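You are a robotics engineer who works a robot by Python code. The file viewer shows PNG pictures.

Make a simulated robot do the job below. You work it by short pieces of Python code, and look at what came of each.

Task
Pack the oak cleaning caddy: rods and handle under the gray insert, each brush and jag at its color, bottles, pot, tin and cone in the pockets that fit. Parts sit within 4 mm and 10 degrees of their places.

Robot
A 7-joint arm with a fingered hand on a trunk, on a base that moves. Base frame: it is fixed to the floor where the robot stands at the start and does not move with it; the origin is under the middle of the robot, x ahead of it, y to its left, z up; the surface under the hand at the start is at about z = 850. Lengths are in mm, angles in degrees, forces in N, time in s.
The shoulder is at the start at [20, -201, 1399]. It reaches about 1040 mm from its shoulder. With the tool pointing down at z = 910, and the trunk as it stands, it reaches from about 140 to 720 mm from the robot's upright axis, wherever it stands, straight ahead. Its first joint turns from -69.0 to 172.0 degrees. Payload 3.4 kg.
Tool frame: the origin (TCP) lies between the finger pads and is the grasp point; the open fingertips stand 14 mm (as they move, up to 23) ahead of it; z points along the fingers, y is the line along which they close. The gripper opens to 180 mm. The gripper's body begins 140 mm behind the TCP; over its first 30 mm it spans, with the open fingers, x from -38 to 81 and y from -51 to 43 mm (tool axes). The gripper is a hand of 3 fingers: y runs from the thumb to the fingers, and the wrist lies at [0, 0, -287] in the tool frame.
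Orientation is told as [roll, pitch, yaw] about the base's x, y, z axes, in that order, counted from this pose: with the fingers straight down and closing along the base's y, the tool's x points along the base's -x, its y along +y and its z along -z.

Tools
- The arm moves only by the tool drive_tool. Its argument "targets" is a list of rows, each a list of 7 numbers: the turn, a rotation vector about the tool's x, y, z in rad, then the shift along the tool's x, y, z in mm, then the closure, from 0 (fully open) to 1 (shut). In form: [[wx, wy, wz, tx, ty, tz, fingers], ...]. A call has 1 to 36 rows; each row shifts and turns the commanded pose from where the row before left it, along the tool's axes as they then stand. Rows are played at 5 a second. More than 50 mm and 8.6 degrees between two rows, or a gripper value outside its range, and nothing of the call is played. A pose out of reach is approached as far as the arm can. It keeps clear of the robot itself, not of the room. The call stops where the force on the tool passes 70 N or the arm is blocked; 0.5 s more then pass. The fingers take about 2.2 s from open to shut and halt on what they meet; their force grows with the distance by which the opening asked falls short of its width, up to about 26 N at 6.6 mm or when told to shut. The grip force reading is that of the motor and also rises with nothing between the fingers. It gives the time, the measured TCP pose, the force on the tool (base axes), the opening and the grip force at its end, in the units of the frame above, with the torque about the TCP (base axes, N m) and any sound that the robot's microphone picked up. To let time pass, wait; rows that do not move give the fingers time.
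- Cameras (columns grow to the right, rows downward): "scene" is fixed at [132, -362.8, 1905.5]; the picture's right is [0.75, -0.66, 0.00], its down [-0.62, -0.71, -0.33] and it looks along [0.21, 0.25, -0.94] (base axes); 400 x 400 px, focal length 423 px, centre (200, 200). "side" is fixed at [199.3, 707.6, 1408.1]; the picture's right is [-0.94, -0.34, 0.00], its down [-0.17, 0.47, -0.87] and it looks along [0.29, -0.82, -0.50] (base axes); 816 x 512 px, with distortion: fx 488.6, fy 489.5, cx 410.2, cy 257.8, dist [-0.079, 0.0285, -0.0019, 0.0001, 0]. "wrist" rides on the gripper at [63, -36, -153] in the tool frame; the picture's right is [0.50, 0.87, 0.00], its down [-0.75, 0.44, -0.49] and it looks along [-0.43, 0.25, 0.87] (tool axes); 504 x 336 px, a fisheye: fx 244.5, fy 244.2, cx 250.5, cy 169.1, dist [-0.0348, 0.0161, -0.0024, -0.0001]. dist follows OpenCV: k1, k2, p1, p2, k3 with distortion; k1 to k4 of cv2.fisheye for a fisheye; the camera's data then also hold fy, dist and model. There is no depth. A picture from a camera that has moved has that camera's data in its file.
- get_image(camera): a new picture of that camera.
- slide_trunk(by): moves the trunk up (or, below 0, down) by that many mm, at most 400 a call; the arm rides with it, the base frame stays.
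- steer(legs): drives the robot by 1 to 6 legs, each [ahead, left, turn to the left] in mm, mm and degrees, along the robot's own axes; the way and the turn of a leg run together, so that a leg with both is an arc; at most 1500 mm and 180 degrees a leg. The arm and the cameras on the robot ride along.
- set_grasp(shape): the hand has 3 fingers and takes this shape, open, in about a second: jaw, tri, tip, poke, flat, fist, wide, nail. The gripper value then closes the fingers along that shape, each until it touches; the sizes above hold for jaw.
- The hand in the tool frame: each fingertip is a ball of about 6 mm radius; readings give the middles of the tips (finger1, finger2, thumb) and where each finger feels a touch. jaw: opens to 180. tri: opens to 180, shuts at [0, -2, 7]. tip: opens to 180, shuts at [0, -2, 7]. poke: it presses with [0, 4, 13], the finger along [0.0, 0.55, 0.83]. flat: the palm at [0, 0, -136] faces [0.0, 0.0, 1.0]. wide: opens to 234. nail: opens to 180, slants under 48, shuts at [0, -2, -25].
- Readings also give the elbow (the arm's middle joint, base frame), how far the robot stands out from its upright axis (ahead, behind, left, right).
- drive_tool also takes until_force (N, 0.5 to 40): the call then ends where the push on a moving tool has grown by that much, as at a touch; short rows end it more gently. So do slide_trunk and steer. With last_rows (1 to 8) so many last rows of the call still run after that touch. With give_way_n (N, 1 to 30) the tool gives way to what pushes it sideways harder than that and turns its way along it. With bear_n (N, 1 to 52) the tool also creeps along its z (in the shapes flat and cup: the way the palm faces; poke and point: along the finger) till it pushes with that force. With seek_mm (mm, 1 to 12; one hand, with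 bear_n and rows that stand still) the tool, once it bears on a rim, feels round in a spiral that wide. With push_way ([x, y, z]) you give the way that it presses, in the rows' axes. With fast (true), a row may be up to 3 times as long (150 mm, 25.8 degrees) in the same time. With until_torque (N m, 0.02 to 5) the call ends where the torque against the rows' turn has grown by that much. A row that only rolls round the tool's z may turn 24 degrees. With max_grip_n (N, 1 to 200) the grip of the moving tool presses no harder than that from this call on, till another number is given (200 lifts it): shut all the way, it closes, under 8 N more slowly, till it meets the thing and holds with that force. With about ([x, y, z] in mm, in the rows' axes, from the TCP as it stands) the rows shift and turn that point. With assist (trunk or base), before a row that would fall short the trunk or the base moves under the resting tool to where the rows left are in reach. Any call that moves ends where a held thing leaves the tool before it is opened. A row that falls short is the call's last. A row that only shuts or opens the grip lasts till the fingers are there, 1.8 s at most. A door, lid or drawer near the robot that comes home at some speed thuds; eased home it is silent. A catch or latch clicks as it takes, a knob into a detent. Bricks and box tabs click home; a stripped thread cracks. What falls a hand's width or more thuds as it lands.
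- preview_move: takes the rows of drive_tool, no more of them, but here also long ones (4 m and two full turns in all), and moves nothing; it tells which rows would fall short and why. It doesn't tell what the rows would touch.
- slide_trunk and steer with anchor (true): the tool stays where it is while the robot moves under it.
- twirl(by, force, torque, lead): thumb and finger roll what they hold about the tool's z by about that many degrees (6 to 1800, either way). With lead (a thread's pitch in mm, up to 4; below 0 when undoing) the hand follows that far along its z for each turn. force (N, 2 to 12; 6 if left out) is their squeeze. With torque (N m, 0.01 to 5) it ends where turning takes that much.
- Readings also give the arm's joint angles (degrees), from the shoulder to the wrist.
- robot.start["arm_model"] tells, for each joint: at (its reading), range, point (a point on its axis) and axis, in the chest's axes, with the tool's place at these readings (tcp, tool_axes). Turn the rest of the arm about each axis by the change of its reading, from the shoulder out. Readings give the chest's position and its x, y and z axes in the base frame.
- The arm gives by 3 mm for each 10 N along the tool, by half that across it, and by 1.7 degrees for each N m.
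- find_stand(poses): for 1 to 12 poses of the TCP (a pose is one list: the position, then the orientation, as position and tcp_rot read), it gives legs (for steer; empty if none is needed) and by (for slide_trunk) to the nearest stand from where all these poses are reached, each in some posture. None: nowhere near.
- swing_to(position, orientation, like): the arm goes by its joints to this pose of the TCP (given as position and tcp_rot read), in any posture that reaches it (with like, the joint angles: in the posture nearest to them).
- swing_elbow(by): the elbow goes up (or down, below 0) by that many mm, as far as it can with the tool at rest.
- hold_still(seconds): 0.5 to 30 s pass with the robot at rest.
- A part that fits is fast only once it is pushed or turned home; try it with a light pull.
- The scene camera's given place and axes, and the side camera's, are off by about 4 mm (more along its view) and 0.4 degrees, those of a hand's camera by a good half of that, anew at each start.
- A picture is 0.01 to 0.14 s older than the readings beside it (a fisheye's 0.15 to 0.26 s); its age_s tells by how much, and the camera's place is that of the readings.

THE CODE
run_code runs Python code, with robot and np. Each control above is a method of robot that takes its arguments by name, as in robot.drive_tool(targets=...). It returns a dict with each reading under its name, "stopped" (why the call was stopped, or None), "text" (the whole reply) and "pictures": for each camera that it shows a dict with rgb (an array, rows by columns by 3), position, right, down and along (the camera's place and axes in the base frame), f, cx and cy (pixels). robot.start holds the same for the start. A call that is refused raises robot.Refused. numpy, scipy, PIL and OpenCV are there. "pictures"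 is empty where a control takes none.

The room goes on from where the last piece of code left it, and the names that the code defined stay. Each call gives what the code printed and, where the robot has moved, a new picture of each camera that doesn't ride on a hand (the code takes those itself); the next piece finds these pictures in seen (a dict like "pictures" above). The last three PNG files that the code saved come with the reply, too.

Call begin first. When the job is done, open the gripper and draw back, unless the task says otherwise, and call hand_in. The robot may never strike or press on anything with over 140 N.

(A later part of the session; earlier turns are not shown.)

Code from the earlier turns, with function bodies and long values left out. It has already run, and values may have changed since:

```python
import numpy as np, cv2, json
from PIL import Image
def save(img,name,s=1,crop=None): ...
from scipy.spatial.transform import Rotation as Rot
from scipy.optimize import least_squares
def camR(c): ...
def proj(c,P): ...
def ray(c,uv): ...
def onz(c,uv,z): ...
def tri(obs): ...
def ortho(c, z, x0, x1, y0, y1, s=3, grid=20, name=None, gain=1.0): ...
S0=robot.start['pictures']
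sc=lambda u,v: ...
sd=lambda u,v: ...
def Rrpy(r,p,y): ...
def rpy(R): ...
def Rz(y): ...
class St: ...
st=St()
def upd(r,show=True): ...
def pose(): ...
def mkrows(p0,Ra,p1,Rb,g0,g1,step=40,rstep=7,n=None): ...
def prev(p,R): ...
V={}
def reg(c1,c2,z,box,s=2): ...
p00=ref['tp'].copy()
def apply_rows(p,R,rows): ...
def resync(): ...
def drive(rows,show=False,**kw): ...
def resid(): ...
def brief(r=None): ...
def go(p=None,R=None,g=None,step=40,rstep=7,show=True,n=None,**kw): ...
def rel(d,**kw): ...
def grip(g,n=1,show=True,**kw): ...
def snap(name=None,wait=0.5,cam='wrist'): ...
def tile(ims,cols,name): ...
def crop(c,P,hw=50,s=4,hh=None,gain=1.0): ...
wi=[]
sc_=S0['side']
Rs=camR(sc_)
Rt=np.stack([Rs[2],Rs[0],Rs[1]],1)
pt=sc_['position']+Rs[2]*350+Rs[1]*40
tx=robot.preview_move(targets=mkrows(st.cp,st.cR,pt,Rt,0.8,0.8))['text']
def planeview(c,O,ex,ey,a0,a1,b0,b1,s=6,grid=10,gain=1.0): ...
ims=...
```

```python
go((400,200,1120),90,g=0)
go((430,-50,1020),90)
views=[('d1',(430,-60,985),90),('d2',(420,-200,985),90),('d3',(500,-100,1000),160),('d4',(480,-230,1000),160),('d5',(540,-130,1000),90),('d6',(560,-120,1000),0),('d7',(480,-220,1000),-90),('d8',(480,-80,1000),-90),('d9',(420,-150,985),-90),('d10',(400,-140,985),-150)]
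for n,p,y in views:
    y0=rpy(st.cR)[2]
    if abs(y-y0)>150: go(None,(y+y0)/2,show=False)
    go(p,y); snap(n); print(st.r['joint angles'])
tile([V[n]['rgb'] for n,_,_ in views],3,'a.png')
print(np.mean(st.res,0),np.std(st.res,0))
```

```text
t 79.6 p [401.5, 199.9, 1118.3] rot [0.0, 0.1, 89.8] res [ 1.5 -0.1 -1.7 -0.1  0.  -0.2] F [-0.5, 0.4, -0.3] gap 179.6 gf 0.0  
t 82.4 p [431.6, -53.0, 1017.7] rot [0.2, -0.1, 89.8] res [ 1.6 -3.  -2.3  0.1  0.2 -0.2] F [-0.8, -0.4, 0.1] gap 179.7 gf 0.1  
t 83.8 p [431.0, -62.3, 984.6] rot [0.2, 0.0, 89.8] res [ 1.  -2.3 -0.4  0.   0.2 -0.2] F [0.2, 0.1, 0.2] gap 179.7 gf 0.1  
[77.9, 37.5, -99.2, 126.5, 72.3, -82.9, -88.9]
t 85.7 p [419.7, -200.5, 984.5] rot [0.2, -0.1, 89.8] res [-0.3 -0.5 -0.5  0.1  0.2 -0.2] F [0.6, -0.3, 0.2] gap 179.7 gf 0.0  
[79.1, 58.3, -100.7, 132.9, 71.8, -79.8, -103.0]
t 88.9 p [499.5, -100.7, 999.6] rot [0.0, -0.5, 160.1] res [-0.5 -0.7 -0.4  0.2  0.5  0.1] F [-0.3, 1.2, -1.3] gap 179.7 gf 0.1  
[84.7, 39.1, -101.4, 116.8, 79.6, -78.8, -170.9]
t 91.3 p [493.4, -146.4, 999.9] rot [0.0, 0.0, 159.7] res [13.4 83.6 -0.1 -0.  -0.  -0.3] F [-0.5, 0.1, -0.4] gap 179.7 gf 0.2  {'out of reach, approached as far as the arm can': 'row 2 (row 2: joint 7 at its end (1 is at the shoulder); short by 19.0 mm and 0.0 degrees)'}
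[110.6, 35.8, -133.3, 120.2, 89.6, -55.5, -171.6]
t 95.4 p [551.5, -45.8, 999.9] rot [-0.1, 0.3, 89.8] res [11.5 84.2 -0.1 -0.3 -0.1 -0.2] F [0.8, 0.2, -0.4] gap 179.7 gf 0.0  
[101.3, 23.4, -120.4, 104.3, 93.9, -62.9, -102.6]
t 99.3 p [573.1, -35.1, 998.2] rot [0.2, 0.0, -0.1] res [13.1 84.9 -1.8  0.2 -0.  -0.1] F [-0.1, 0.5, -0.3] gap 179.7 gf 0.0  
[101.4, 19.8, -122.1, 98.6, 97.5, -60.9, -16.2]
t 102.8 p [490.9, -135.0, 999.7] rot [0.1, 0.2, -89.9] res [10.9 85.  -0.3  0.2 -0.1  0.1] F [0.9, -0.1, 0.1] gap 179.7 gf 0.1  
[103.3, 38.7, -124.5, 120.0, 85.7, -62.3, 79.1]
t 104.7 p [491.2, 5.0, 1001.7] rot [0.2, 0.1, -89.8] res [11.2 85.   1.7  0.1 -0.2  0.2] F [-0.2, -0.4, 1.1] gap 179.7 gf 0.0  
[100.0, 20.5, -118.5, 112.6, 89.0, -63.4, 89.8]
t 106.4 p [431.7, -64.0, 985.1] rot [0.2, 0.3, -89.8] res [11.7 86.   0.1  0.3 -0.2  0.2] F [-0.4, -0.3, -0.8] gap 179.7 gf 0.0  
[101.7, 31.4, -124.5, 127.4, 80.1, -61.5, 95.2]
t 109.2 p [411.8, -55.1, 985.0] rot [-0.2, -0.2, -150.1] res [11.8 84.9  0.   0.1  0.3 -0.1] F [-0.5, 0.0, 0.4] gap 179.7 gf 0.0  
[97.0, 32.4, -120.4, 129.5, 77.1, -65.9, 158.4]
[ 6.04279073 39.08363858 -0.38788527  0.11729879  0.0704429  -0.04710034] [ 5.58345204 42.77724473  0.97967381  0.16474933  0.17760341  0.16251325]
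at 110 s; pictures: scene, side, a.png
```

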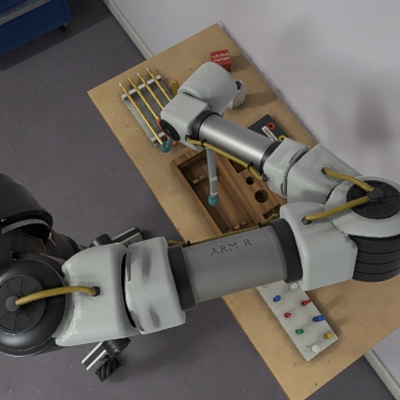

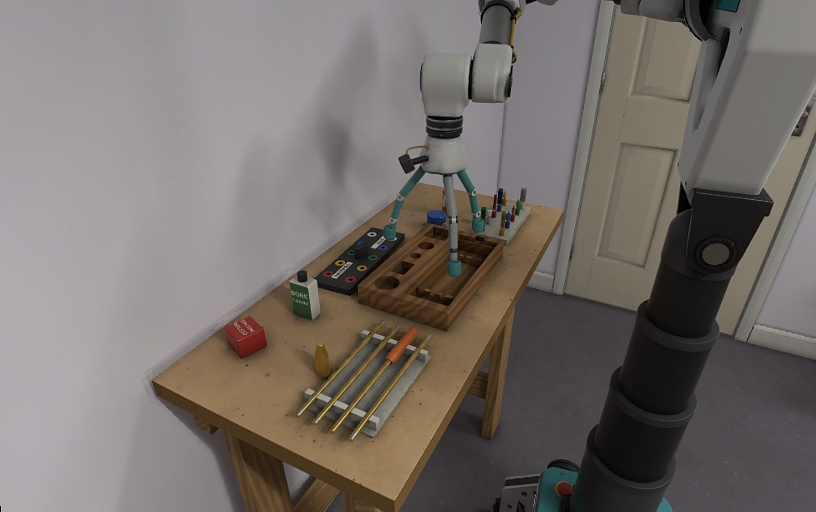

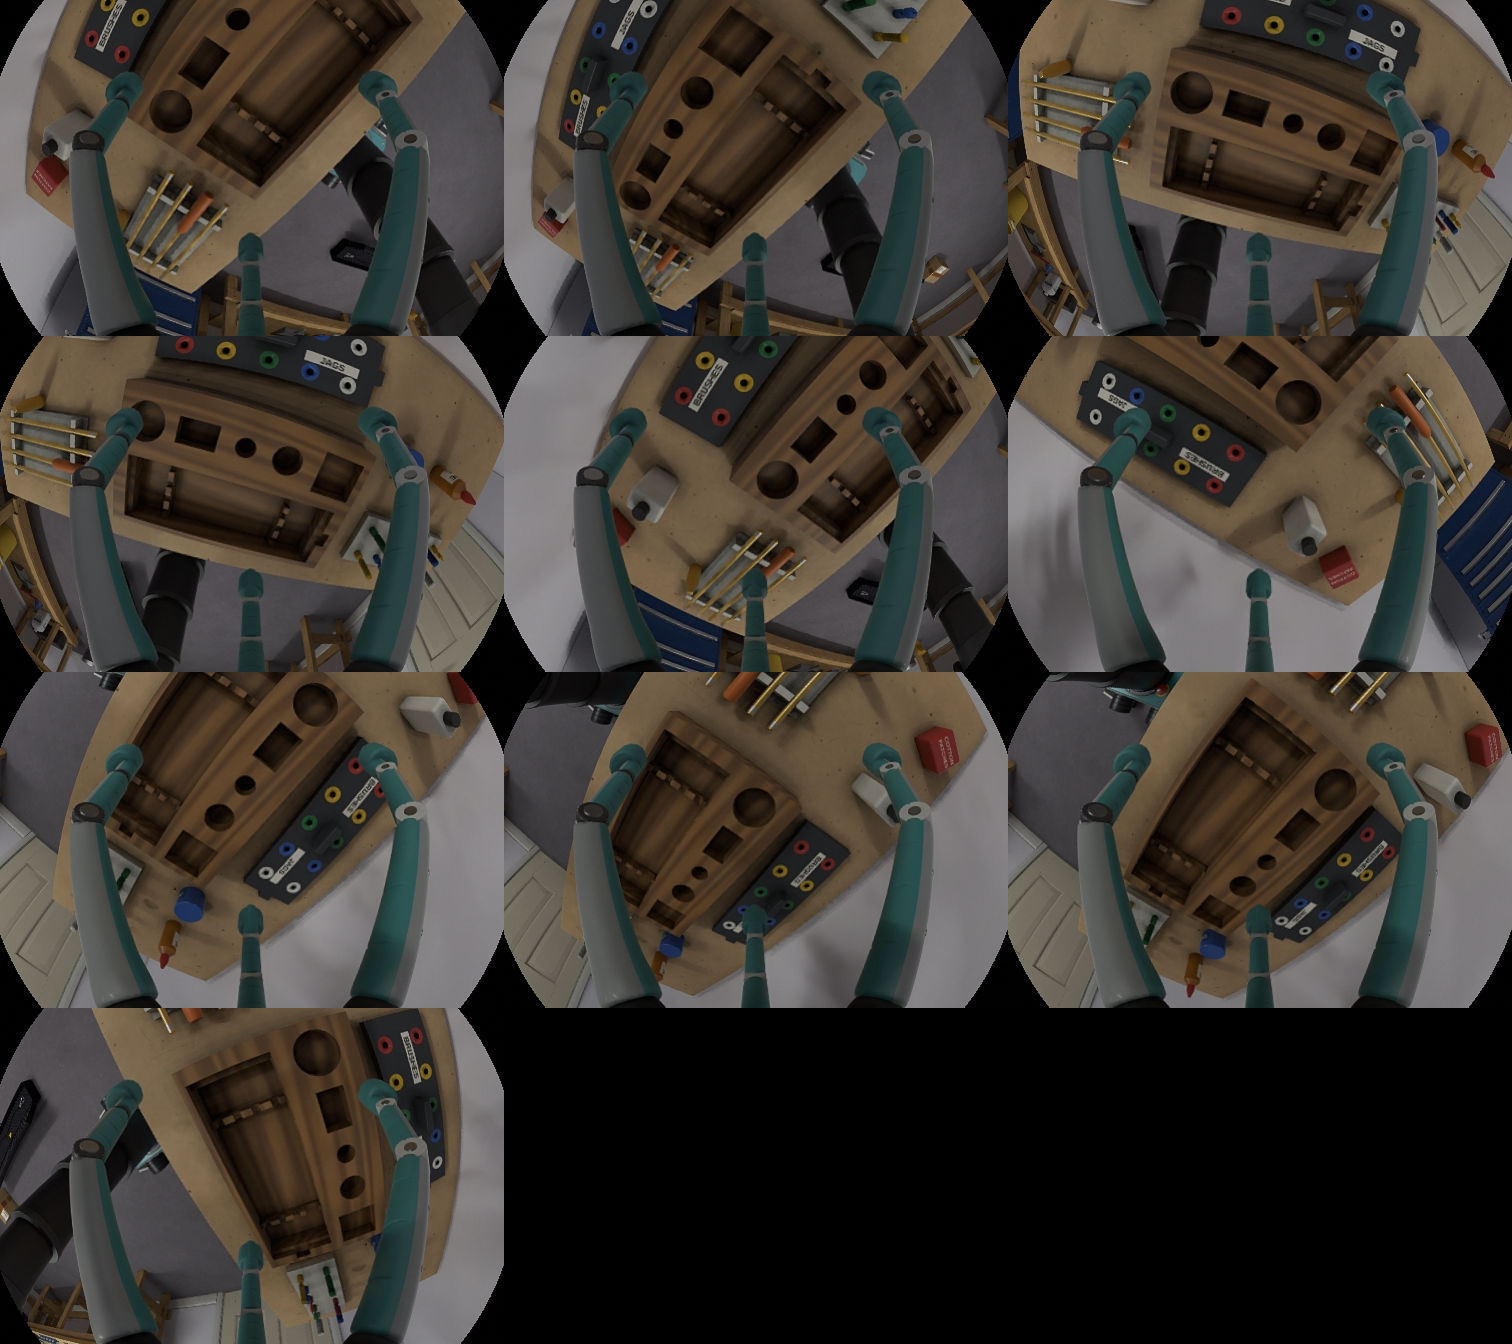

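```python
off=np.mean([V[n]['tp']-V[n]['cp'] for n in ['d4','d5','d6','d7','d8','d9','d10']],0); print(off)
for n in ['d4','d5','d6','d7','d8','d9','d10']: V[n]['cp']=V[n]['cp']+off
st.cp=st.cp+off; st.res=[]
class Halt(Exception): pass
def drive(rows,show=False,check=True,**kw):
    r=None
    for i in range(0,len(rows),36):
        rr=rows[i:i+36]
        if check and np.abs(np.array(rr)[:,:6]).sum()>0:
            tx=robot.preview_move(targets=rr)['text']
            if not tx.startswith('every row'): raise Halt(tx)
        r=upd(robot.drive_tool(targets=rr,**kw),False)
        st.cp,st.cR=apply_rows(st.cp,st.cR,rr); st.g=rr[-1][6]
        short=[k for k in r if 'reach' in k]
        if r['stopped'] or short or 'bear_n' in kw or 'give_way_n' in kw:
            resync()
            if short or (r['stopped'] and not any(k in kw for k in ('until_force','bear_n','until_torque'))):
                brief(r); raise Halt(r['text'])
            break
        if np.linalg.norm(resid()[:3])>8: brief(r); raise Halt('pose mismatch')
    if show: brief(r)
    return r
ortho(V['d3'],900,310,570,-310,50,4,20,'a.png',1.5)
ortho(V['d7'],869,550,690,-310,0,5,20,'b.png',1.5)
```

```text
[ 1.19714286e+01  8.48428571e+01 -5.71428571e-02]
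at 110 s; pictures: a.png, b.png
```

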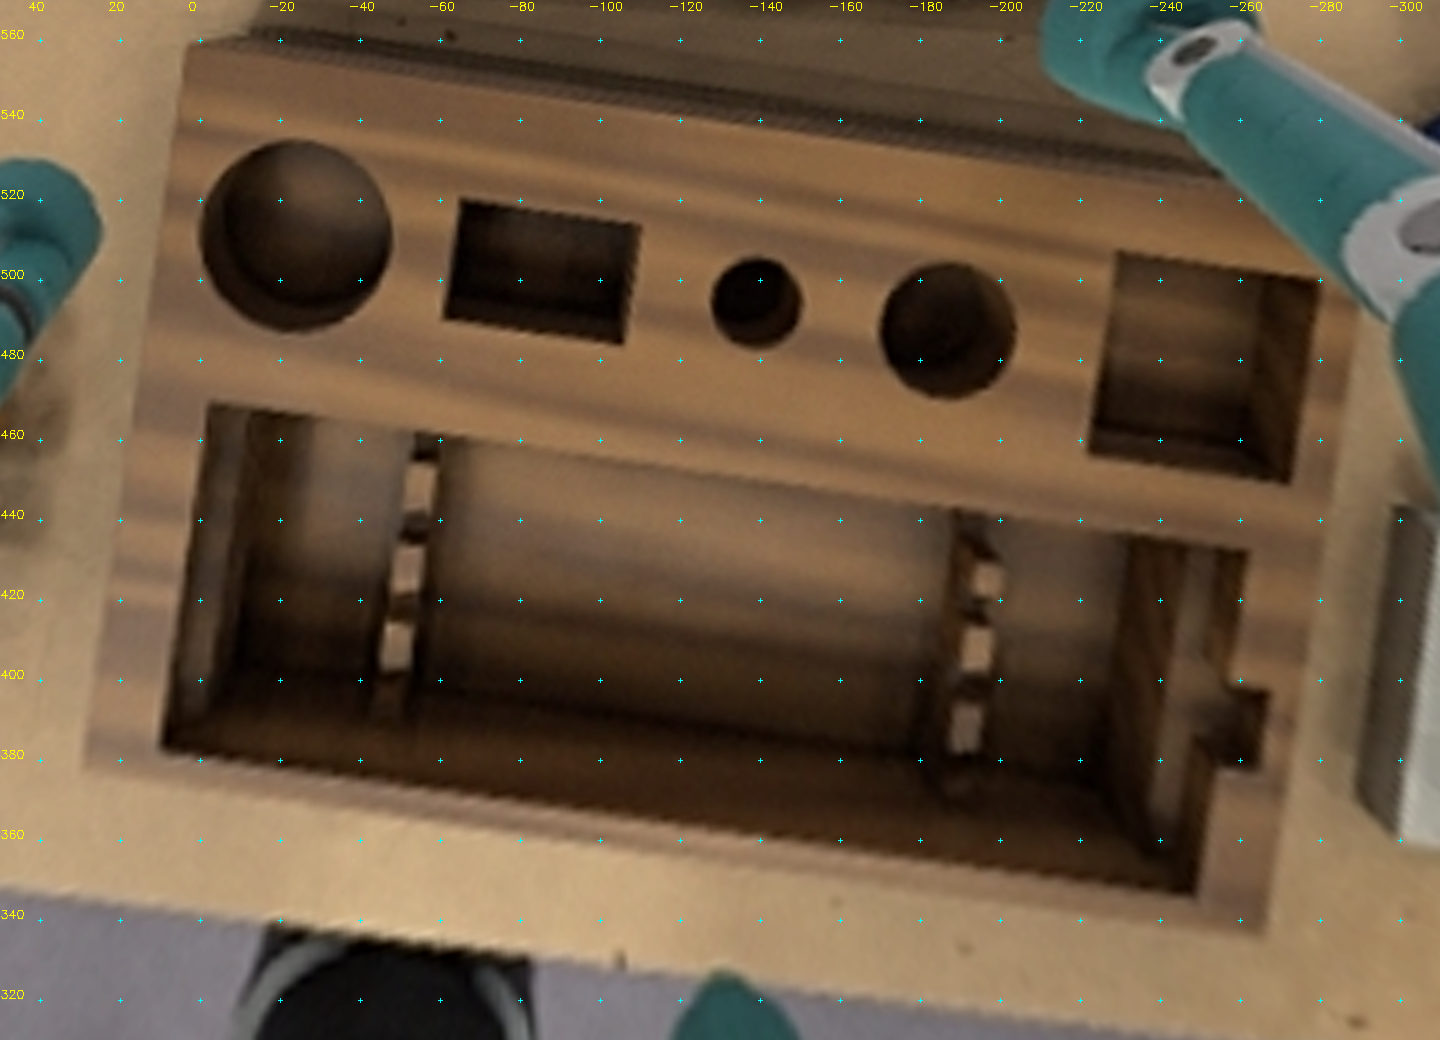

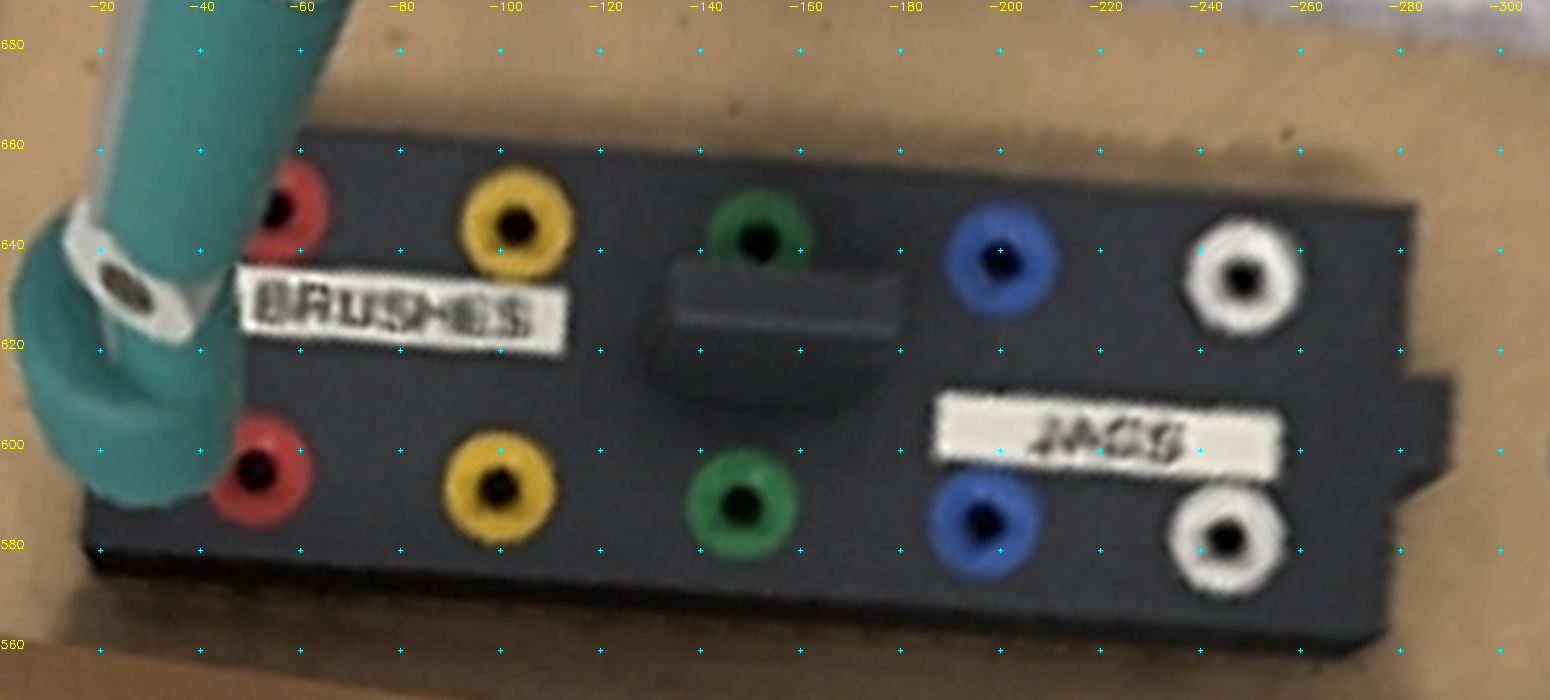

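```python
from scipy.ndimage import map_coordinates, gaussian_filter
# nominal hand-eye
w0=V['c2']
Rtc=np.array([[0.5,0.866,0],[-0.7545,0.4356,-0.491],[-0.4252,0.2455,0.8712]])
Ms=[ (camR(c)@c['tR']) for c in V.values() if c.get('model')=='fisheye']; Ts=[c['tR'].T@(c['position']-c['tp']) for c in V.values() if c.get('model')=='fisheye']
u_,s_,vt_=np.linalg.svd(np.mean(Ms,0)); Rtc=u_@vt_; ptc=np.mean(Ts,0); print(Rtc.round(4),ptc.round(1),np.std(Ts,0))
ptc=np.array([63.,-36.3,-153.])
def camfrom(c,p,R,he):
    Rc=Rot.from_rotvec(np.radians(he[3:6])).as_matrix()@Rtc   # rows = cam axes in tool
    M=Rc@R.T
    d=dict(c); d['position']=p+R@(ptc+he[:3]); d['right'],d['down'],d['along']=M
    return d
def frame(x,y,z,a):
    # a: angle (deg) of rotation about z of (v=+x,u=+y) axes
    c,s=np.cos(np.radians(a)),np.sin(np.radians(a))
    return np.array([x,y,z],float),np.array([[c,-s,0],[s,c,0],[0,0,1]])
def seg(a,b,z,d=4,m=2.5):
    a=np.array(a,float);b=np.array(b,float); L=np.linalg.norm(b-a); t=(b-a)/L
    return a,b,z
def rectpts(cx,cy,wx,wy,z,nx,ny):
    P=[];N=[]
    for sg in(-1,1):
        for t in np.linspace(-1,1,ny+2)[1:-1]: P.append((cx+sg*wx/2,cy+t*wy/2,z));N.append((sg,0,0))
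        for t in np.linspace(-1,1,nx+2)[1:-1]: P.append((cx+t*wx/2,cy+sg*wy/2,z));N.append((0,sg,0))
    return np.array(P,float),np.array(N,float)
def circpts(cx,cy,r,z,n):
    a=np.arange(n)*2*np.pi/n; N=np.stack([np.cos(a),np.sin(a),0*a],1)
    return N*r+[cx,cy,z],N
O,Rm=frame(407.6,-125.75,900,-8.0)
L=lambda x,y:(Rm.T@(np.array([x,y,900])-O))[:2]
cad0=np.r_[407.6,-125.75,900,-8.0, 87.8,262.5, L(511,-23.75),24.2, L(502.1,-85.6),30.6,46, L(494.25,-139.25),11.4, L(487.25,-187),17, L(478.2,-251),51.4,51.4]
print(cad0.round(1))
def cadlocal(q):
    parts=[rectpts(0,0,q[4],q[5],0,8,24),circpts(*q[6:9],0,24),rectpts(*q[9:13],0,4,6),circpts(*q[13:16],0,14),circpts(*q[16:19],0,18),rectpts(*q[19:23],0,6,6)]
    P=np.vstack([p for p,n in parts]);N=np.vstack([n for p,n in parts])
    k=~((np.arange(len(P))<64)&(N[:,1]<-0.5)&(np.abs(P[:,0])<13)); 
    return P[k],N[k]
def cadpts(q):
    P,N=cadlocal(q); O,R=frame(*q[:4]); return P@R.T+O,N@R.T,np.ones(len(P))
ins0=np.array([615.2,-150.1,869,-4.1,52.5,48.6,11.3])
def inslocal(q):
    parts=[circpts(i*q[4]/2,j*q[5],q[6],0,12) for i in(-1,1) for j in range(-2,3)]
    return np.vstack([p for p,n in parts]),np.vstack([n for p,n in parts])
def inspts(q):
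    P,N=inslocal(q); O,R=frame(*q[:4]); return P@R.T+O,N@R.T,-np.ones(len(P))
names=['c1','c2','c3']+['d%d'%i for i in range(1,11)]
stack=np.array([V[n]['rgb'] for n in names+['b1']],float)
sdv=stack.std(0).mean(-1)
fm=cv2.morphologyEx((sdv<9).astype(np.uint8),cv2.MORPH_CLOSE,np.ones((9,9),np.uint8))
fm=cv2.dilate(fm,np.ones((9,9),np.uint8))
Image.fromarray(np.hstack([V['d3']['rgb']*(1-fm[...,None]),V['d3']['rgb']])).save('a.png')
```

```text
[[ 4.998e-01  8.661e-01  3.000e-04]
 [-7.544e-01  4.355e-01 -4.911e-01]
 [-4.255e-01  2.453e-01  8.711e-01]] [  63.3  -36.7 -153.4] [1.10528074 1.17684961 0.91111008]
[ 407.6 -125.8  900.    -8.    87.8  262.5   88.2  115.4   24.2   88.
   52.9   30.6   46.    87.7   -1.3   11.4   87.4  -49.6   17.    87.3
 -114.2   51.4   51.4]
at 110 s; pictures: a.png
```

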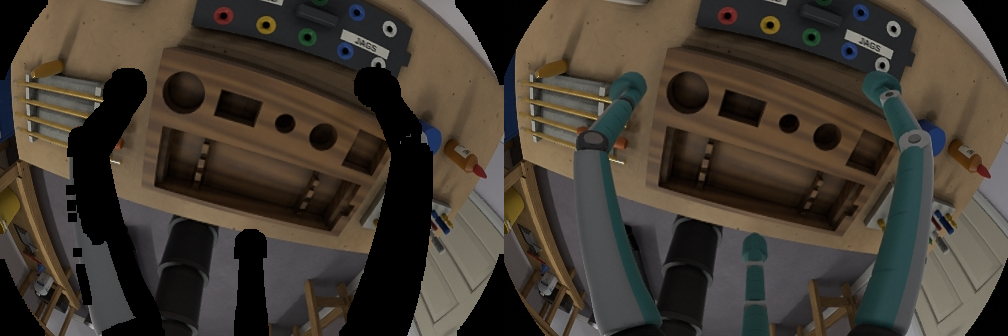

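```python
cv2.fillPoly(fm,[np.array([(68,130),(105,130),(112,230),(162,336),(84,336),(68,220)])],1)
cv2.fillPoly(fm,[np.array([(380,110),(420,110),(432,150),(392,150)])],1)
def autofm(c):
    im=c['rgb'].astype(int); m=((im[...,1]-im[...,0]>14)&(np.abs(im[...,1]-im[...,2])<16)).astype(np.uint8)
    m=cv2.morphologyEx(m,cv2.MORPH_OPEN,np.ones((3,3),np.uint8))
    return cv2.dilate(m,np.ones((13,13),np.uint8))
def edges(c,P,N,pol,rng=4,mask=None,thr=4,chan=None):
    g=c.get('_g') if chan is None else chan
    if g is None: g=gaussian_filter(c['rgb'].max(-1).astype(float),0.5)
    uv=proj(c,P); T=np.cross(N,[0,0,1.]) if N.ndim==2 and N.shape[1]==3 else N
    t=proj(c,P+T*0.5)-uv; t/=np.linalg.norm(t,axis=1)[:,None]+1e-9
    n=np.stack([-t[:,1],t[:,0]],1); n*=np.sign(((proj(c,P+N*0.5)-uv)*n).sum(1))[:,None]
    s=np.arange(-rng-1,rng+1.01,0.25)
    pr=0
    for o in(-1,0,1):
        Q=uv[:,None,:]+s[None,:,None]*n[:,None,:]+o*t[:,None,:]
        pr=pr+map_coordinates(g,[Q[...,1],Q[...,0]],order=1,mode='nearest')/3
    d=(pr[:,4:]-pr[:,:-4]); sd_=s[2:-2]
    d=np.where(pol[:,None]==0,np.abs(d),d*pol[:,None])
    d=gaussian_filter(d,(0,1.0))
    k=np.argmax(d[:,1:-1],1)+1; i=np.arange(len(k))
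    a,b,cc=d[i,k-1],d[i,k],d[i,k+1]
    o=sd_[k]+0.25*np.clip(0.5*(a-cc)/(a-2*b+cc-1e-9),-1,1)
    H,W=g.shape
    ok=(b>thr)&(k>1)&(k<d.shape[1]-2)&(uv[:,0]>6)&(uv[:,0]<W-6)&(uv[:,1]>6)&(uv[:,1]<H-6)
    if c.get('model')=='fisheye': ok&=np.hypot(uv[:,0]-250,uv[:,1]-169)<235
    if mask is not None: ok&=mask[np.clip(uv[:,1].round().astype(int),0,H-1),np.clip(uv[:,0].round().astype(int),0,W-1)]==0
    return ok,uv+o[:,None]*n,n
def vpose(c,d): return c['cp']+d[:3],Rot.from_rotvec(np.radians(d[3:6])).as_matrix()@c['cR']
for n in ['c1','c2','c3','b1']: V[n]['cp']=V[n]['tp'].copy(); V[n]['cR']=V[n]['tR'].copy()
def unpack(x): return x[:6],x[6:29],x[29:36],x[36:].reshape(-1,6)
def allpts(qc,qi):
    a=cadpts(qc);b=inspts(qi); return [np.concatenate([u,v]) for u,v in zip(a,b)]
x=np.r_[np.zeros(6),cad0,ins0,np.zeros(6*len(names))]
for it,rng in enumerate([6,4,3,2,2]):
    he,qc,qi,D=unpack(x); P,N,pol=allpts(qc,qi); obs=[]
    for n,d in zip(names,D):
        c=camfrom(V[n],*vpose(V[n],d),he); obs.append(edges(c,P,N,pol,rng,fm))
    def res(x):
        he,qc,qi,D=unpack(x); P,N,pol=allpts(qc,qi); out=[he[:3]/2.5,he[3:]/0.3]
        for n,d,(ok,e,nn) in zip(names,D,obs):
            c=camfrom(V[n],*vpose(V[n],d),he)
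            r=((proj(c,P[ok])-e[ok])*nn[ok]).sum(1)/(0.4 if it>1 else 1)
            out.append(np.sign(r)*np.sqrt(np.log1p(r*r)))
            out.append(d/([0.8]*3+[0.15]*3))
        return np.concatenate(out)
    so=least_squares(res,x,max_nfev=15); x=so.x
    print(it,so.cost,len(so.fun))
he,qc,qi,D=unpack(x); np.set_printoptions(suppress=True,linewidth=160)
print(he.round(2)); print(qc.round(1)); print(qi.round(2)); print(D.round(2))
print(np.sqrt(np.diag(np.linalg.inv(so.jac.T@so.jac)))[:36].round(2))
for n,d in zip(names,D): V[n]['cal']=camfrom(V[n],*vpose(V[n],d),he)
```

```text
0 529.5991249043011 2537
1 123.91448160129941 2908
2 335.9721277167503 2923
3 267.4119062568281 2893
4 265.57815806441266 2892
[ 1.56 -1.    0.17  0.49 -0.22 -0.07]
[ 399.8 -128.6  891.4   -8.3   91.9  272.1   91.1  120.2   24.7   91.    56.2   31.5   47.5   91.1    0.2   11.7   91.3  -49.9   17.7   91.3 -117.    53.8
   53.8]
[ 620.89 -152.17  861.51   -3.88   54.23   50.05   10.99]
[[ 0.63  0.21  0.63  0.08  0.03 -0.05]
 [ 0.13  0.04  0.12  0.06 -0.01  0.01]
 [ 1.26 -0.43 -0.57 -0.06 -0.02  0.02]
 [-0.02 -1.   -1.14 -0.03  0.04 -0.15]
 [-0.73  0.16  0.65 -0.02  0.06 -0.12]
 [-0.76  0.35  0.38  0.14  0.32  0.1 ]
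 [ 0.97 -0.7   0.18 -0.01  0.01 -0.24]
 [-0.07 -0.24  0.39 -0.02 -0.11 -0.11]
 [ 0.19  0.16 -0.86  0.06  0.12  0.02]
 [ 0.21 -0.04  0.13  0.05 -0.1   0.16]
 [-0.87 -0.52  0.05  0.11 -0.03  0.25]
 [-0.32  2.13  0.79  0.1  -0.06  0.28]
 [-0.62 -0.14 -0.74  0.06  0.26 -0.16]]
[0.37 0.35 2.5  0.05 0.08 0.13 0.32 0.31 2.61 0.15 0.27 0.77 0.27 0.35 0.08 0.26 0.18 0.12 0.17 0.27 0.1  0.05 0.27 0.17 0.06 0.27 0.34 0.18 0.2  0.52 0.49
 2.64 0.15 0.17 0.14 0.04]
at 110 s; pictures: none, as the robot has not moved
```

```python
HE=he.copy(); QC=qc.copy(); QI=qi.copy()
CO,CR=frame(*QC[:4]); IO,IR=frame(*QI[:4])
cad=lambda v,u,z=0: CO+CR@np.array([v,u,z],float)
def zscan(ns,O,R,box,zs,s=1.5):
    out=[]
    for z in zs:
        ims=[cv2.cvtColor(planeview(V[n]['cal'],O+[0,0,z],-R[:,1],-R[:,0],*box,s,0),cv2.COLOR_RGB2GRAY).astype(np.float32) for n in ns]
        ims=[(i-cv2.GaussianBlur(i,(0,0),4)) for i in ims]; ims=[i/i.std() for i in ims]
        m=np.mean(ims,0); out.append(m.var())
    k=np.argmax(out); return zs[k],round(float(out[k]),2)
print('tooth A',zscan(['c1','c3','d1','d2','d3','d8','d9','d10'],CO,CR,(-90,-65,-25,35),np.arange(-45,-15,.5)))
print('tooth B',zscan(['c1','c2','d1','d2','d4','d9','d10'],CO,CR,(65,90,-25,35),np.arange(-45,-15,.5)))
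print('table',zscan(['d1','d5','d6','d8','d9'],CO,CR,(-260,-180,-160,-110),np.arange(-60,-35,.5)))
print('table2',zscan(['c1','d1','d2','d3','d4'],CO,CR,(-80,80,70,110),np.arange(-60,-35,.5)))
ims=[planeview(V[n]['cal'],CO+[0,0,-27],-CR[:,1],-CR[:,0],*b,-55,55,6,10,2.0) for n,b in [('c3',(-145,-60)),('c2',(60,155)),('d9',(-145,-60)),('d10',(60,155)),('d1',(-145,-60)),('d2',(60,155))]]
tile([ims[i] for i in (0,2,4,1,3,5)],3,'a.png')
```

```text
tooth A (np.float64(-19.5), 0.81)
tooth B (np.float64(-19.5), 0.82)
table (np.float64(-44.5), 0.39)
table2 (np.float64(-35.5), 0.45)
at 110 s; pictures: a.png
```

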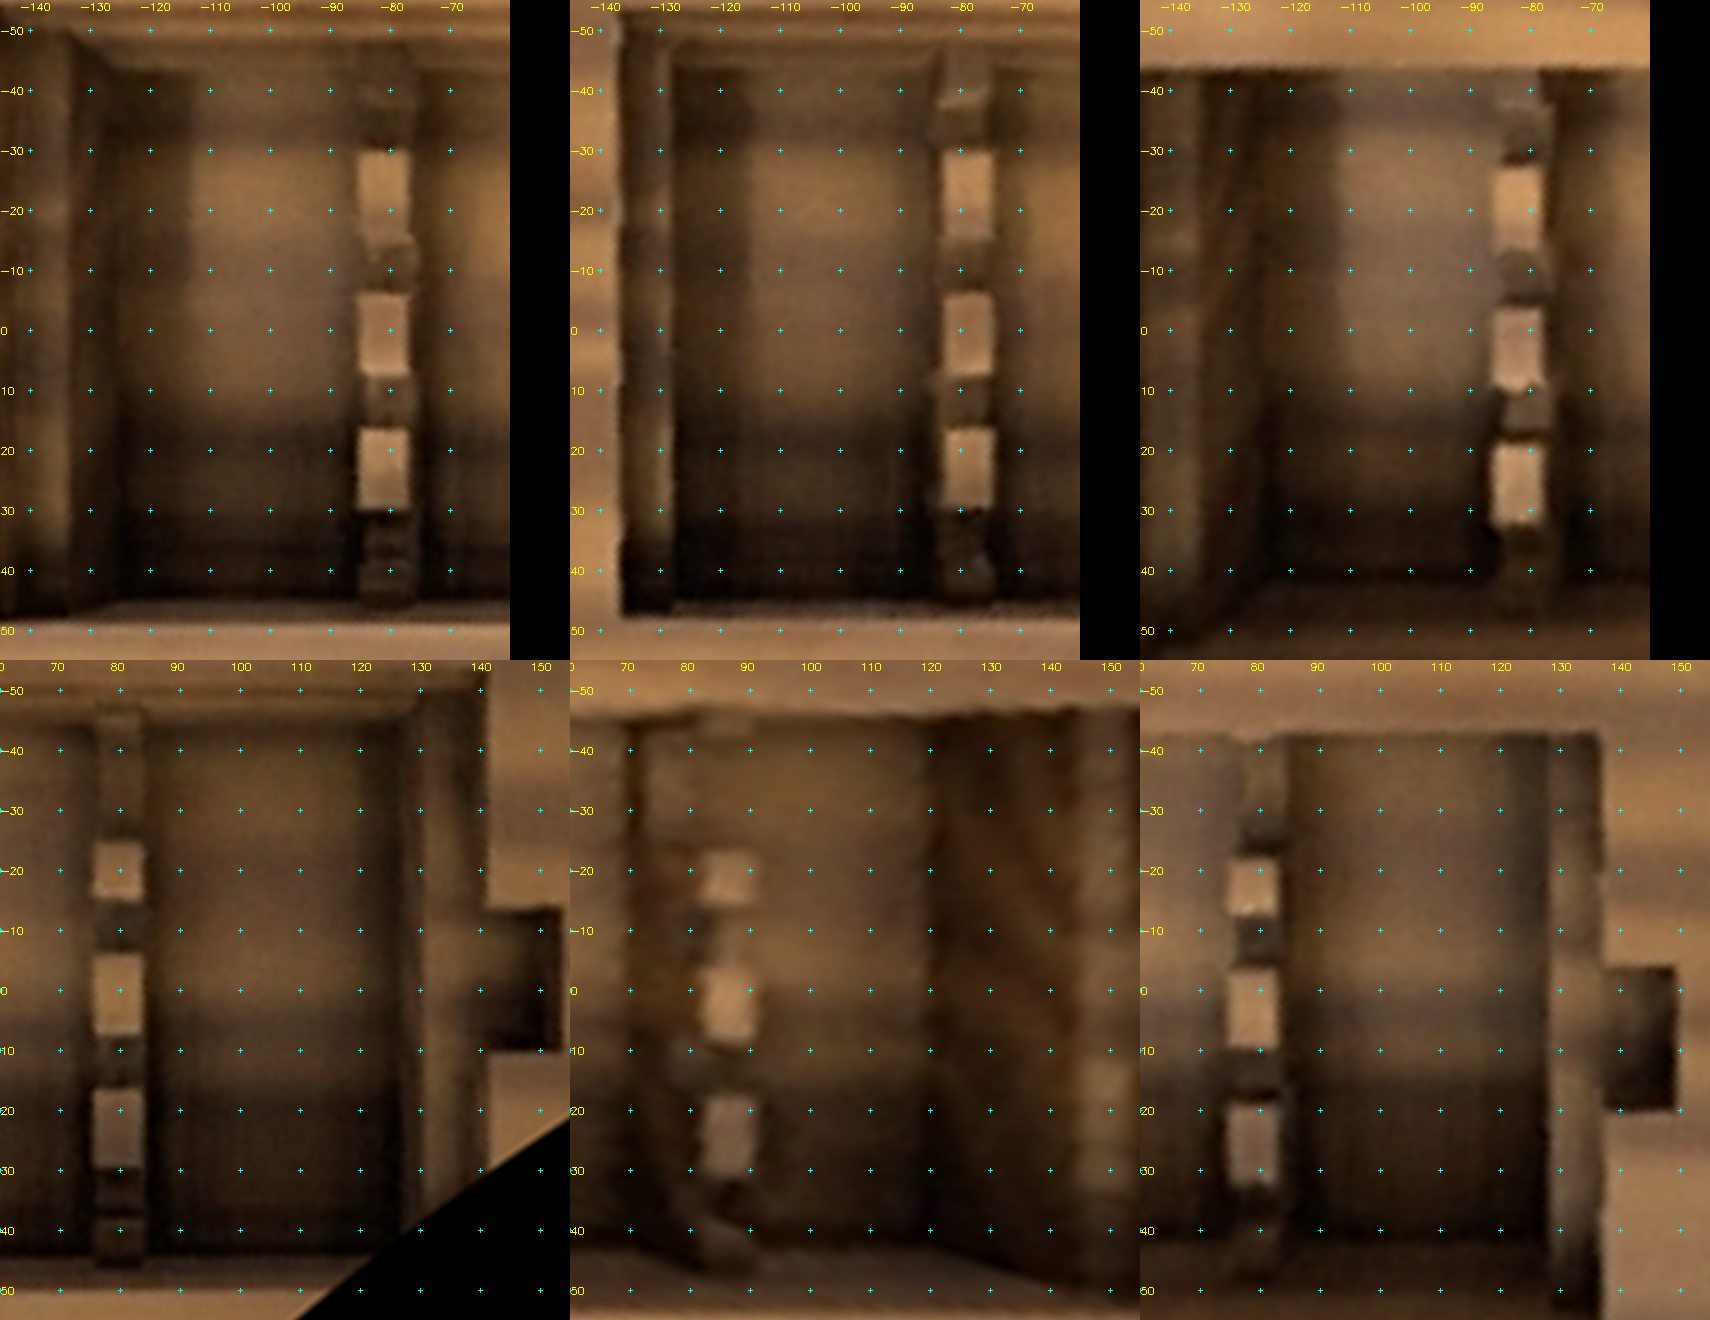

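```python
def cal(c):
    p=0.6*c['cp']+0.4*c['tp']
    d=0.5*Rot.from_matrix(c['tR']@c['cR'].T).as_rotvec()
    return camfrom(c,p,Rot.from_rotvec(d).as_matrix()@c['cR'],HE)
_snap=snap
def snap(name=None,wait=0.5,cam='wrist'):
    c=_snap(name,wait,cam)
    if cam=='wrist': c['cal']=cal(c)
    return c
go((420,50,1000),-90)
views=[('r1',(440,130,1000),-90),('r2',(420,180,985),0),('r3',(520,140,1010),0),('r4',(450,190,990),90),('r5',(560,120,1010),90)]
for n,p,y in views:
    go(p,y); snap(n); print(st.r['joint angles'])
tile([V[n]['rgb'] for n,_,_ in views],3,'a.png')
ortho(V['r2']['cal'],870,360,560,50,340,5,20,'b.png',1.3)
```

```text
t 112.1 p [422.8, 49.9, 1001.3] rot [-0.1, 0.1, -90.0] res [ 2.8 -0.1  1.3  0.1  0.1  0. ] F [-0.2, 0.3, -0.6] gap 179.7 gf 0.0  
t 113.3 p [441.2, 128.1, 1000.3] rot [-0.1, 0.1, -90.1] res [ 1.2 -1.9  0.3  0.1  0.1 -0.1] F [0.5, 0.3, -0.3] gap 179.7 gf 0.0  
[95.3, 5.5, -113.0, 107.7, 88.2, -67.0, 101.4]
t 116.8 p [420.4, 181.2, 984.2] rot [0.1, 0.1, -0.1] res [ 0.4  1.2 -0.8  0.1  0.1 -0.1] F [0.3, 0.0, -0.3] gap 179.7 gf 0.1  
[90.5, -2.1, -113.7, 101.5, 85.5, -66.6, 14.6]
t 118.5 p [518.5, 140.2, 1009.5] rot [0.2, 0.2, -0.1] res [-1.5  0.2 -0.5  0.2  0.2 -0.1] F [-0.4, 0.3, -0.3] gap 179.7 gf 0.0  
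[91.1, 2.5, -110.5, 90.9, 90.8, -69.6, -1.7]
t 122.2 p [451.8, 189.7, 990.2] rot [0.1, 0.0, 90.0] res [ 1.8 -0.3  0.2 -0.   0.1 -0. ] F [0.2, -0.2, -0.1] gap 179.7 gf 0.0  
[90.5, -3.0, -111.3, 95.9, 88.2, -68.8, -80.8]
t 124.1 p [561.2, 118.3, 1009.5] rot [0.1, -0.1, 90.0] res [ 1.2 -1.7 -0.5  0.1  0.1  0. ] F [0.0, -0.2, -0.3] gap 179.7 gf 0.0  
[90.5, 4.0, -108.5, 85.3, 92.0, -71.7, -99.1]
at 125 s; pictures: scene, side, a.png, b.png
```

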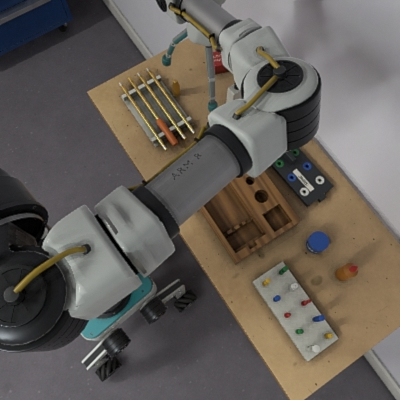

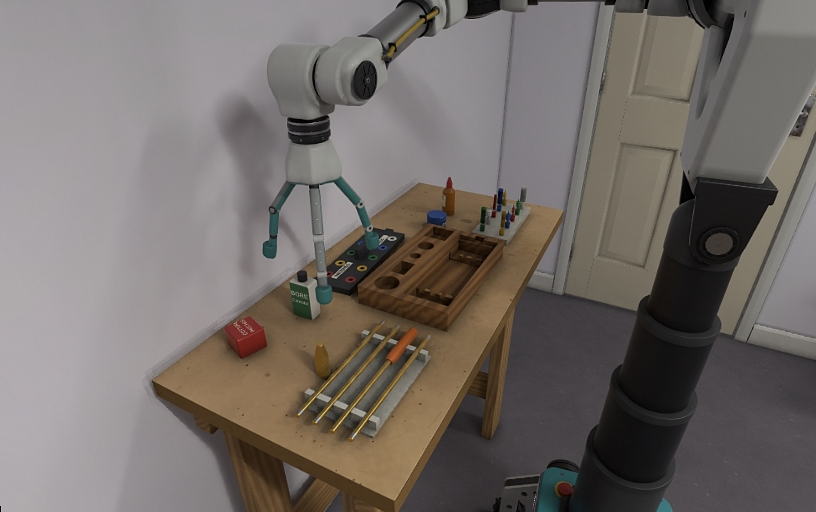

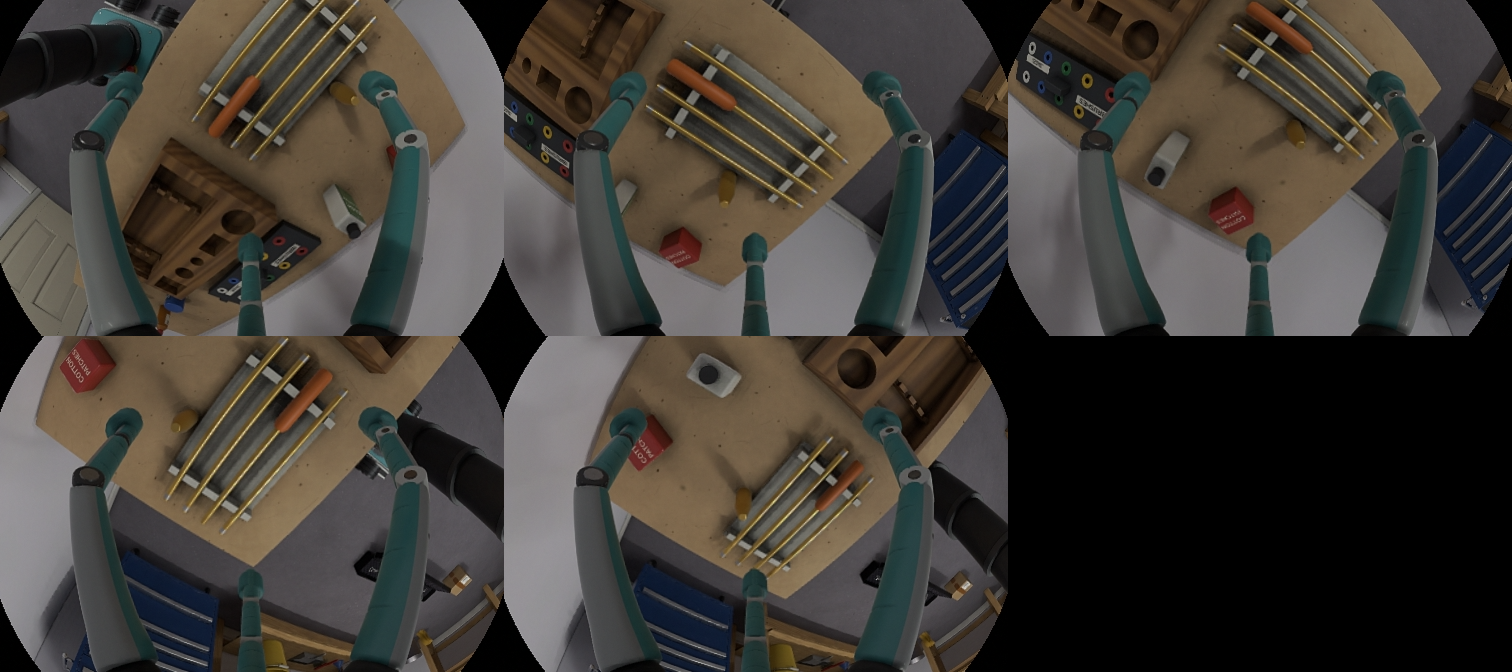

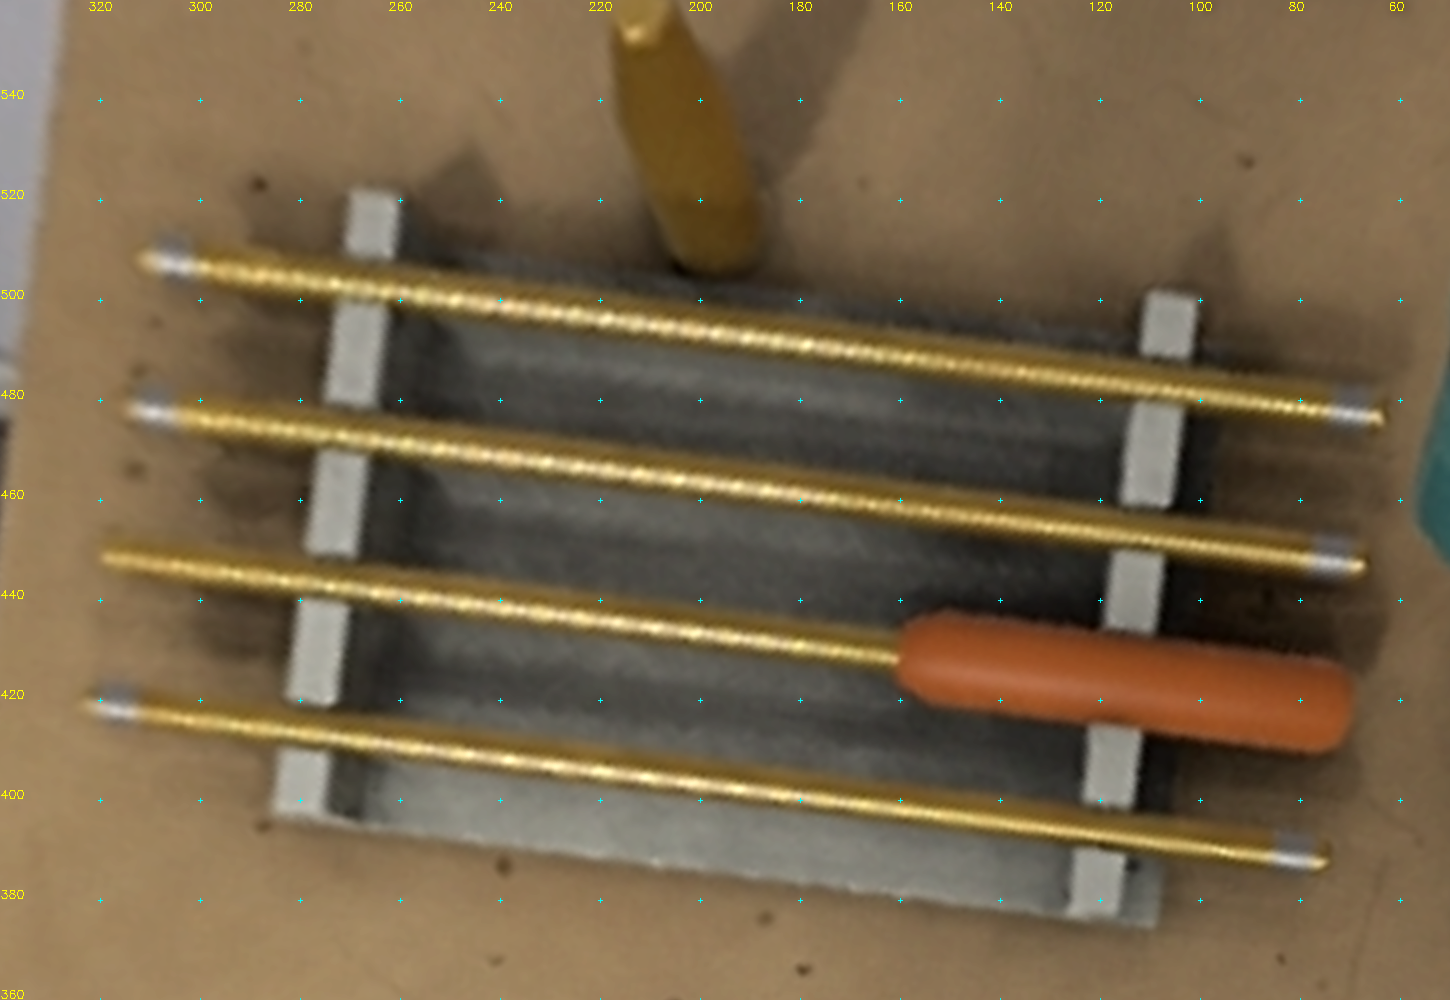

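```python
RO,RR=frame(447,191,0,-7.3)
rn=['r1','r2','r3','r4','r5']
print('rack top',zscan(rn,RO,RR,(-95,-65,-65,65),np.arange(860,885,.5)),zscan(rn,RO,RR,(65,95,-65,65),np.arange(860,885,.5)))
print('table',zscan(['r1','r2','r4'],RO,RR,(-110,100,70,105),np.arange(835,860,.5)),zscan(['r1','r3','r5','r4'],RO,RR,(20,120,-160,-100),np.arange(835,860,.5)))
def rodfit(ns,a,b,w=6,t0=0.22,t1=0.78):
    # fit a 3D line to brass-coloured ridge (centre between the two colour edges)
    a=np.array(a,float);b=np.array(b,float)
    for it in range(3):
        obs=[]
        for n in ns:
            c=V[n]['cal'] if isinstance(n,str) else n; im=c['rgb'].astype(float); ch=(im[...,0]+im[...,1])/2-im[...,2]
            T=np.linspace(t0,t1,25); P=a+T[:,None]*(b-a); uv=proj(c,P); t=proj(c,P+(b-a)*0.002)-uv; t/=np.linalg.norm(t,axis=1)[:,None]; nn=np.stack([-t[:,1],t[:,0]],1)
            s=np.arange(-w,w+.01,.25); Q=uv[:,None]+s[None,:,None]*nn[:,None]
            pr=map_coordinates(ch,[Q[...,1],Q[...,0]],order=1); wt=np.clip((pr-15)/20,0,1)
            ok=(wt.sum(1)>8)&(uv[:,1]>8)&(fm[np.clip(uv[:,1].astype(int),0,335),np.clip(uv[:,0].astype(int),0,503)]==0)
            o=(wt*s).sum(1)/(wt.sum(1)+1e-9); obs.append((c,T[ok],(uv+o[:,None]*nn)[ok],nn[ok]))
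        def f(x):
            A=a+[x[0],0,x[1]];B=b+[x[2],0,x[1]]
            return np.concatenate([((proj(c,A+T[:,None]*(B-A))-e)*nn).sum(1) for c,T,e,nn in obs])
        so=least_squares(f,np.zeros(3),loss='soft_l1',f_scale=.5); x=so.x
        a=a+[x[0],0,x[1]];b=b+[x[2],0,x[1]]
    return a,b,np.std(so.fun)
RODS=[]
for a,b,t0 in [((419,323,870),(387.5,74,870),.25),((449,320,870),(417.5,70,870),.25),((479,315,870),(447,67,870),.25),((509,312,870),(477,63,870),.25)]:
    A,B,e=rodfit(rn,a,b,t0=.25,t1=.6 if a[0]==449 else .78); RODS.append((A,B)); print(A.round(1),B.round(1),e,np.degrees(np.arctan2(*(A-B)[:2])))
ims=[planeview(V[n]['cal'],RO+[0,0,RODS[0][0][2]],-RR[:,1],-RR[:,0],-135,135,-65,65,3,10,1.3) for n in rn]
tile(ims,2,'a.png')
go((450,190,1010),0,show=False)
go((352,200,950),0,g=0.9)
go((352,200,875),0)
r=go((352,200,850),0,step=2,until_force=2.0); print(r['text'])
r=upd(robot.hold_still(seconds=0.5),False); print(r['text'])
rel((0,0,20))
```

```text
rack top (np.float64(868.0), 0.72) (np.float64(868.5), 0.78)
table (np.float64(844.0), 0.54) (np.float64(846.5), 0.43)
[421.1 323.  867.7] [388.9  74.  867.7] 0.7504461951482904 7.371220037155038
[451.2 320.  866. ] [418.9  70.  866. ] 0.2767113617984964 7.359639699413515
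[481.  315.  866.3] [449.   67.  866.3] 0.23906475083679804 7.351514530892382
[511.1 312.  866.4] [478.8  63.  866.4] 0.24523008790769865 7.379562545561935
t 128.9 p [353.4, 198.8, 950.2] rot [-0.1, -0.2, -0.1] res [ 1.4 -1.2  0.2 -0.1 -0.2 -0.1] F [-0.1, -0.5, 0.0] gap 105.5 gf 0.1  
t 130.0 p [352.3, 199.8, 874.5] rot [-0.1, -0.1, -0.1] res [ 0.3 -0.2 -0.5 -0.1 -0.1 -0.1] F [-0.6, 0.0, 0.4] gap 21.3 gf 0.8  
t 132.0 p [352.1, 199.3, 865.1] rot [-0.1, -0.1, -0.1] res [ 0.   0.   0.  -0.1 -0.1 -0.1] F [0.1, -0.6, 0.0] gap 17.1 gf 0.0 STOP:stopped in row 7: the force on the tool changed by as much as was asked; the commanded pose now lies on the row's line, as far along as the tool got {'stopped in row 7': "the force on the tool changed by as much as was asked; the commanded pose now lies on the row's line, as far along as the tool got"}
t: 132.0
position: [352.1, 199.3, 865.1]
tcp_rot: [-0.1, -0.1, -0.1]
force: [0.1, -0.6, 0.0]
torque: [0.03, 0.0, 0.0]
finger_gap: 17.1
grip_force: 0.0
shape: jaw
fingertips: [[13.2, 7.2, 7.1], [-12.5, 7.0, 7.6], [0.2, -14.3, 7.6]]
joint angles: [77.5, -6.9, -120.5, 99.1, 71.2, -64.5, 23.8]
elbow: [387.0, -125.2, 1314.8]
joints allow a turn about the tool's z of: [200.0, -200.0]
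trunk travel left (down, up): [-520.0, 23.0]
robot x, y, heading: [-1.2, 1.6, 0.1]
stands out: [462.0, 256.0, 248.0, 268.0]
chest position: [3.9, -1.4, 1412.6]
chest axes: [[1.0, 0.0, -0.0031], [0.0, 1.0, 0.001], [0.0031, -0.001, 1.0]]
stopped in row 7: the force on the tool changed by as much as was asked; the commanded pose now lies on the row's line, as far along as the tool got
t: 132.5
position: [352.2, 199.3, 865.2]
tcp_rot: [-0.1, -0.1, -0.1]
force: [-0.1, -0.1, 0.5]
mean force: [-0.19, -0.11, -0.1]
torque: [0.0, -0.02, -0.02]
finger_gap: 17.1
grip_force: 0.1
shape: jaw
fingertips: [[13.2, 7.2, 7.1], [-12.5, 7.0, 7.6], [0.2, -14.3, 7.6]]
joint angles: [77.5, -6.9, -120.5, 99.1, 71.2, -64.5, 23.8]
elbow: [387.0, -125.2, 1314.8]
trunk travel left (down, up): [-520.0, 23.0]
robot x, y, heading: [-1.2, 1.6, 0.1]
stands out: [462.0, 256.0, 248.0, 268.0]
chest position: [3.9, -1.4, 1412.6]
chest axes: [[1.0, 0.0, -0.0031], [0.0, 1.0, 0.001], [0.0031, -0.001, 1.0]]
t 133.2 p [351.7, 200.5, 886.1] rot [0.0, -0.1, -0.1] res [-0.4  1.2  1.  -0.  -0.1 -0.1] F [-0.2, -0.1, 0.2] gap 17.1 gf 0.1
at 133 s; pictures: scene, side, a.png
```

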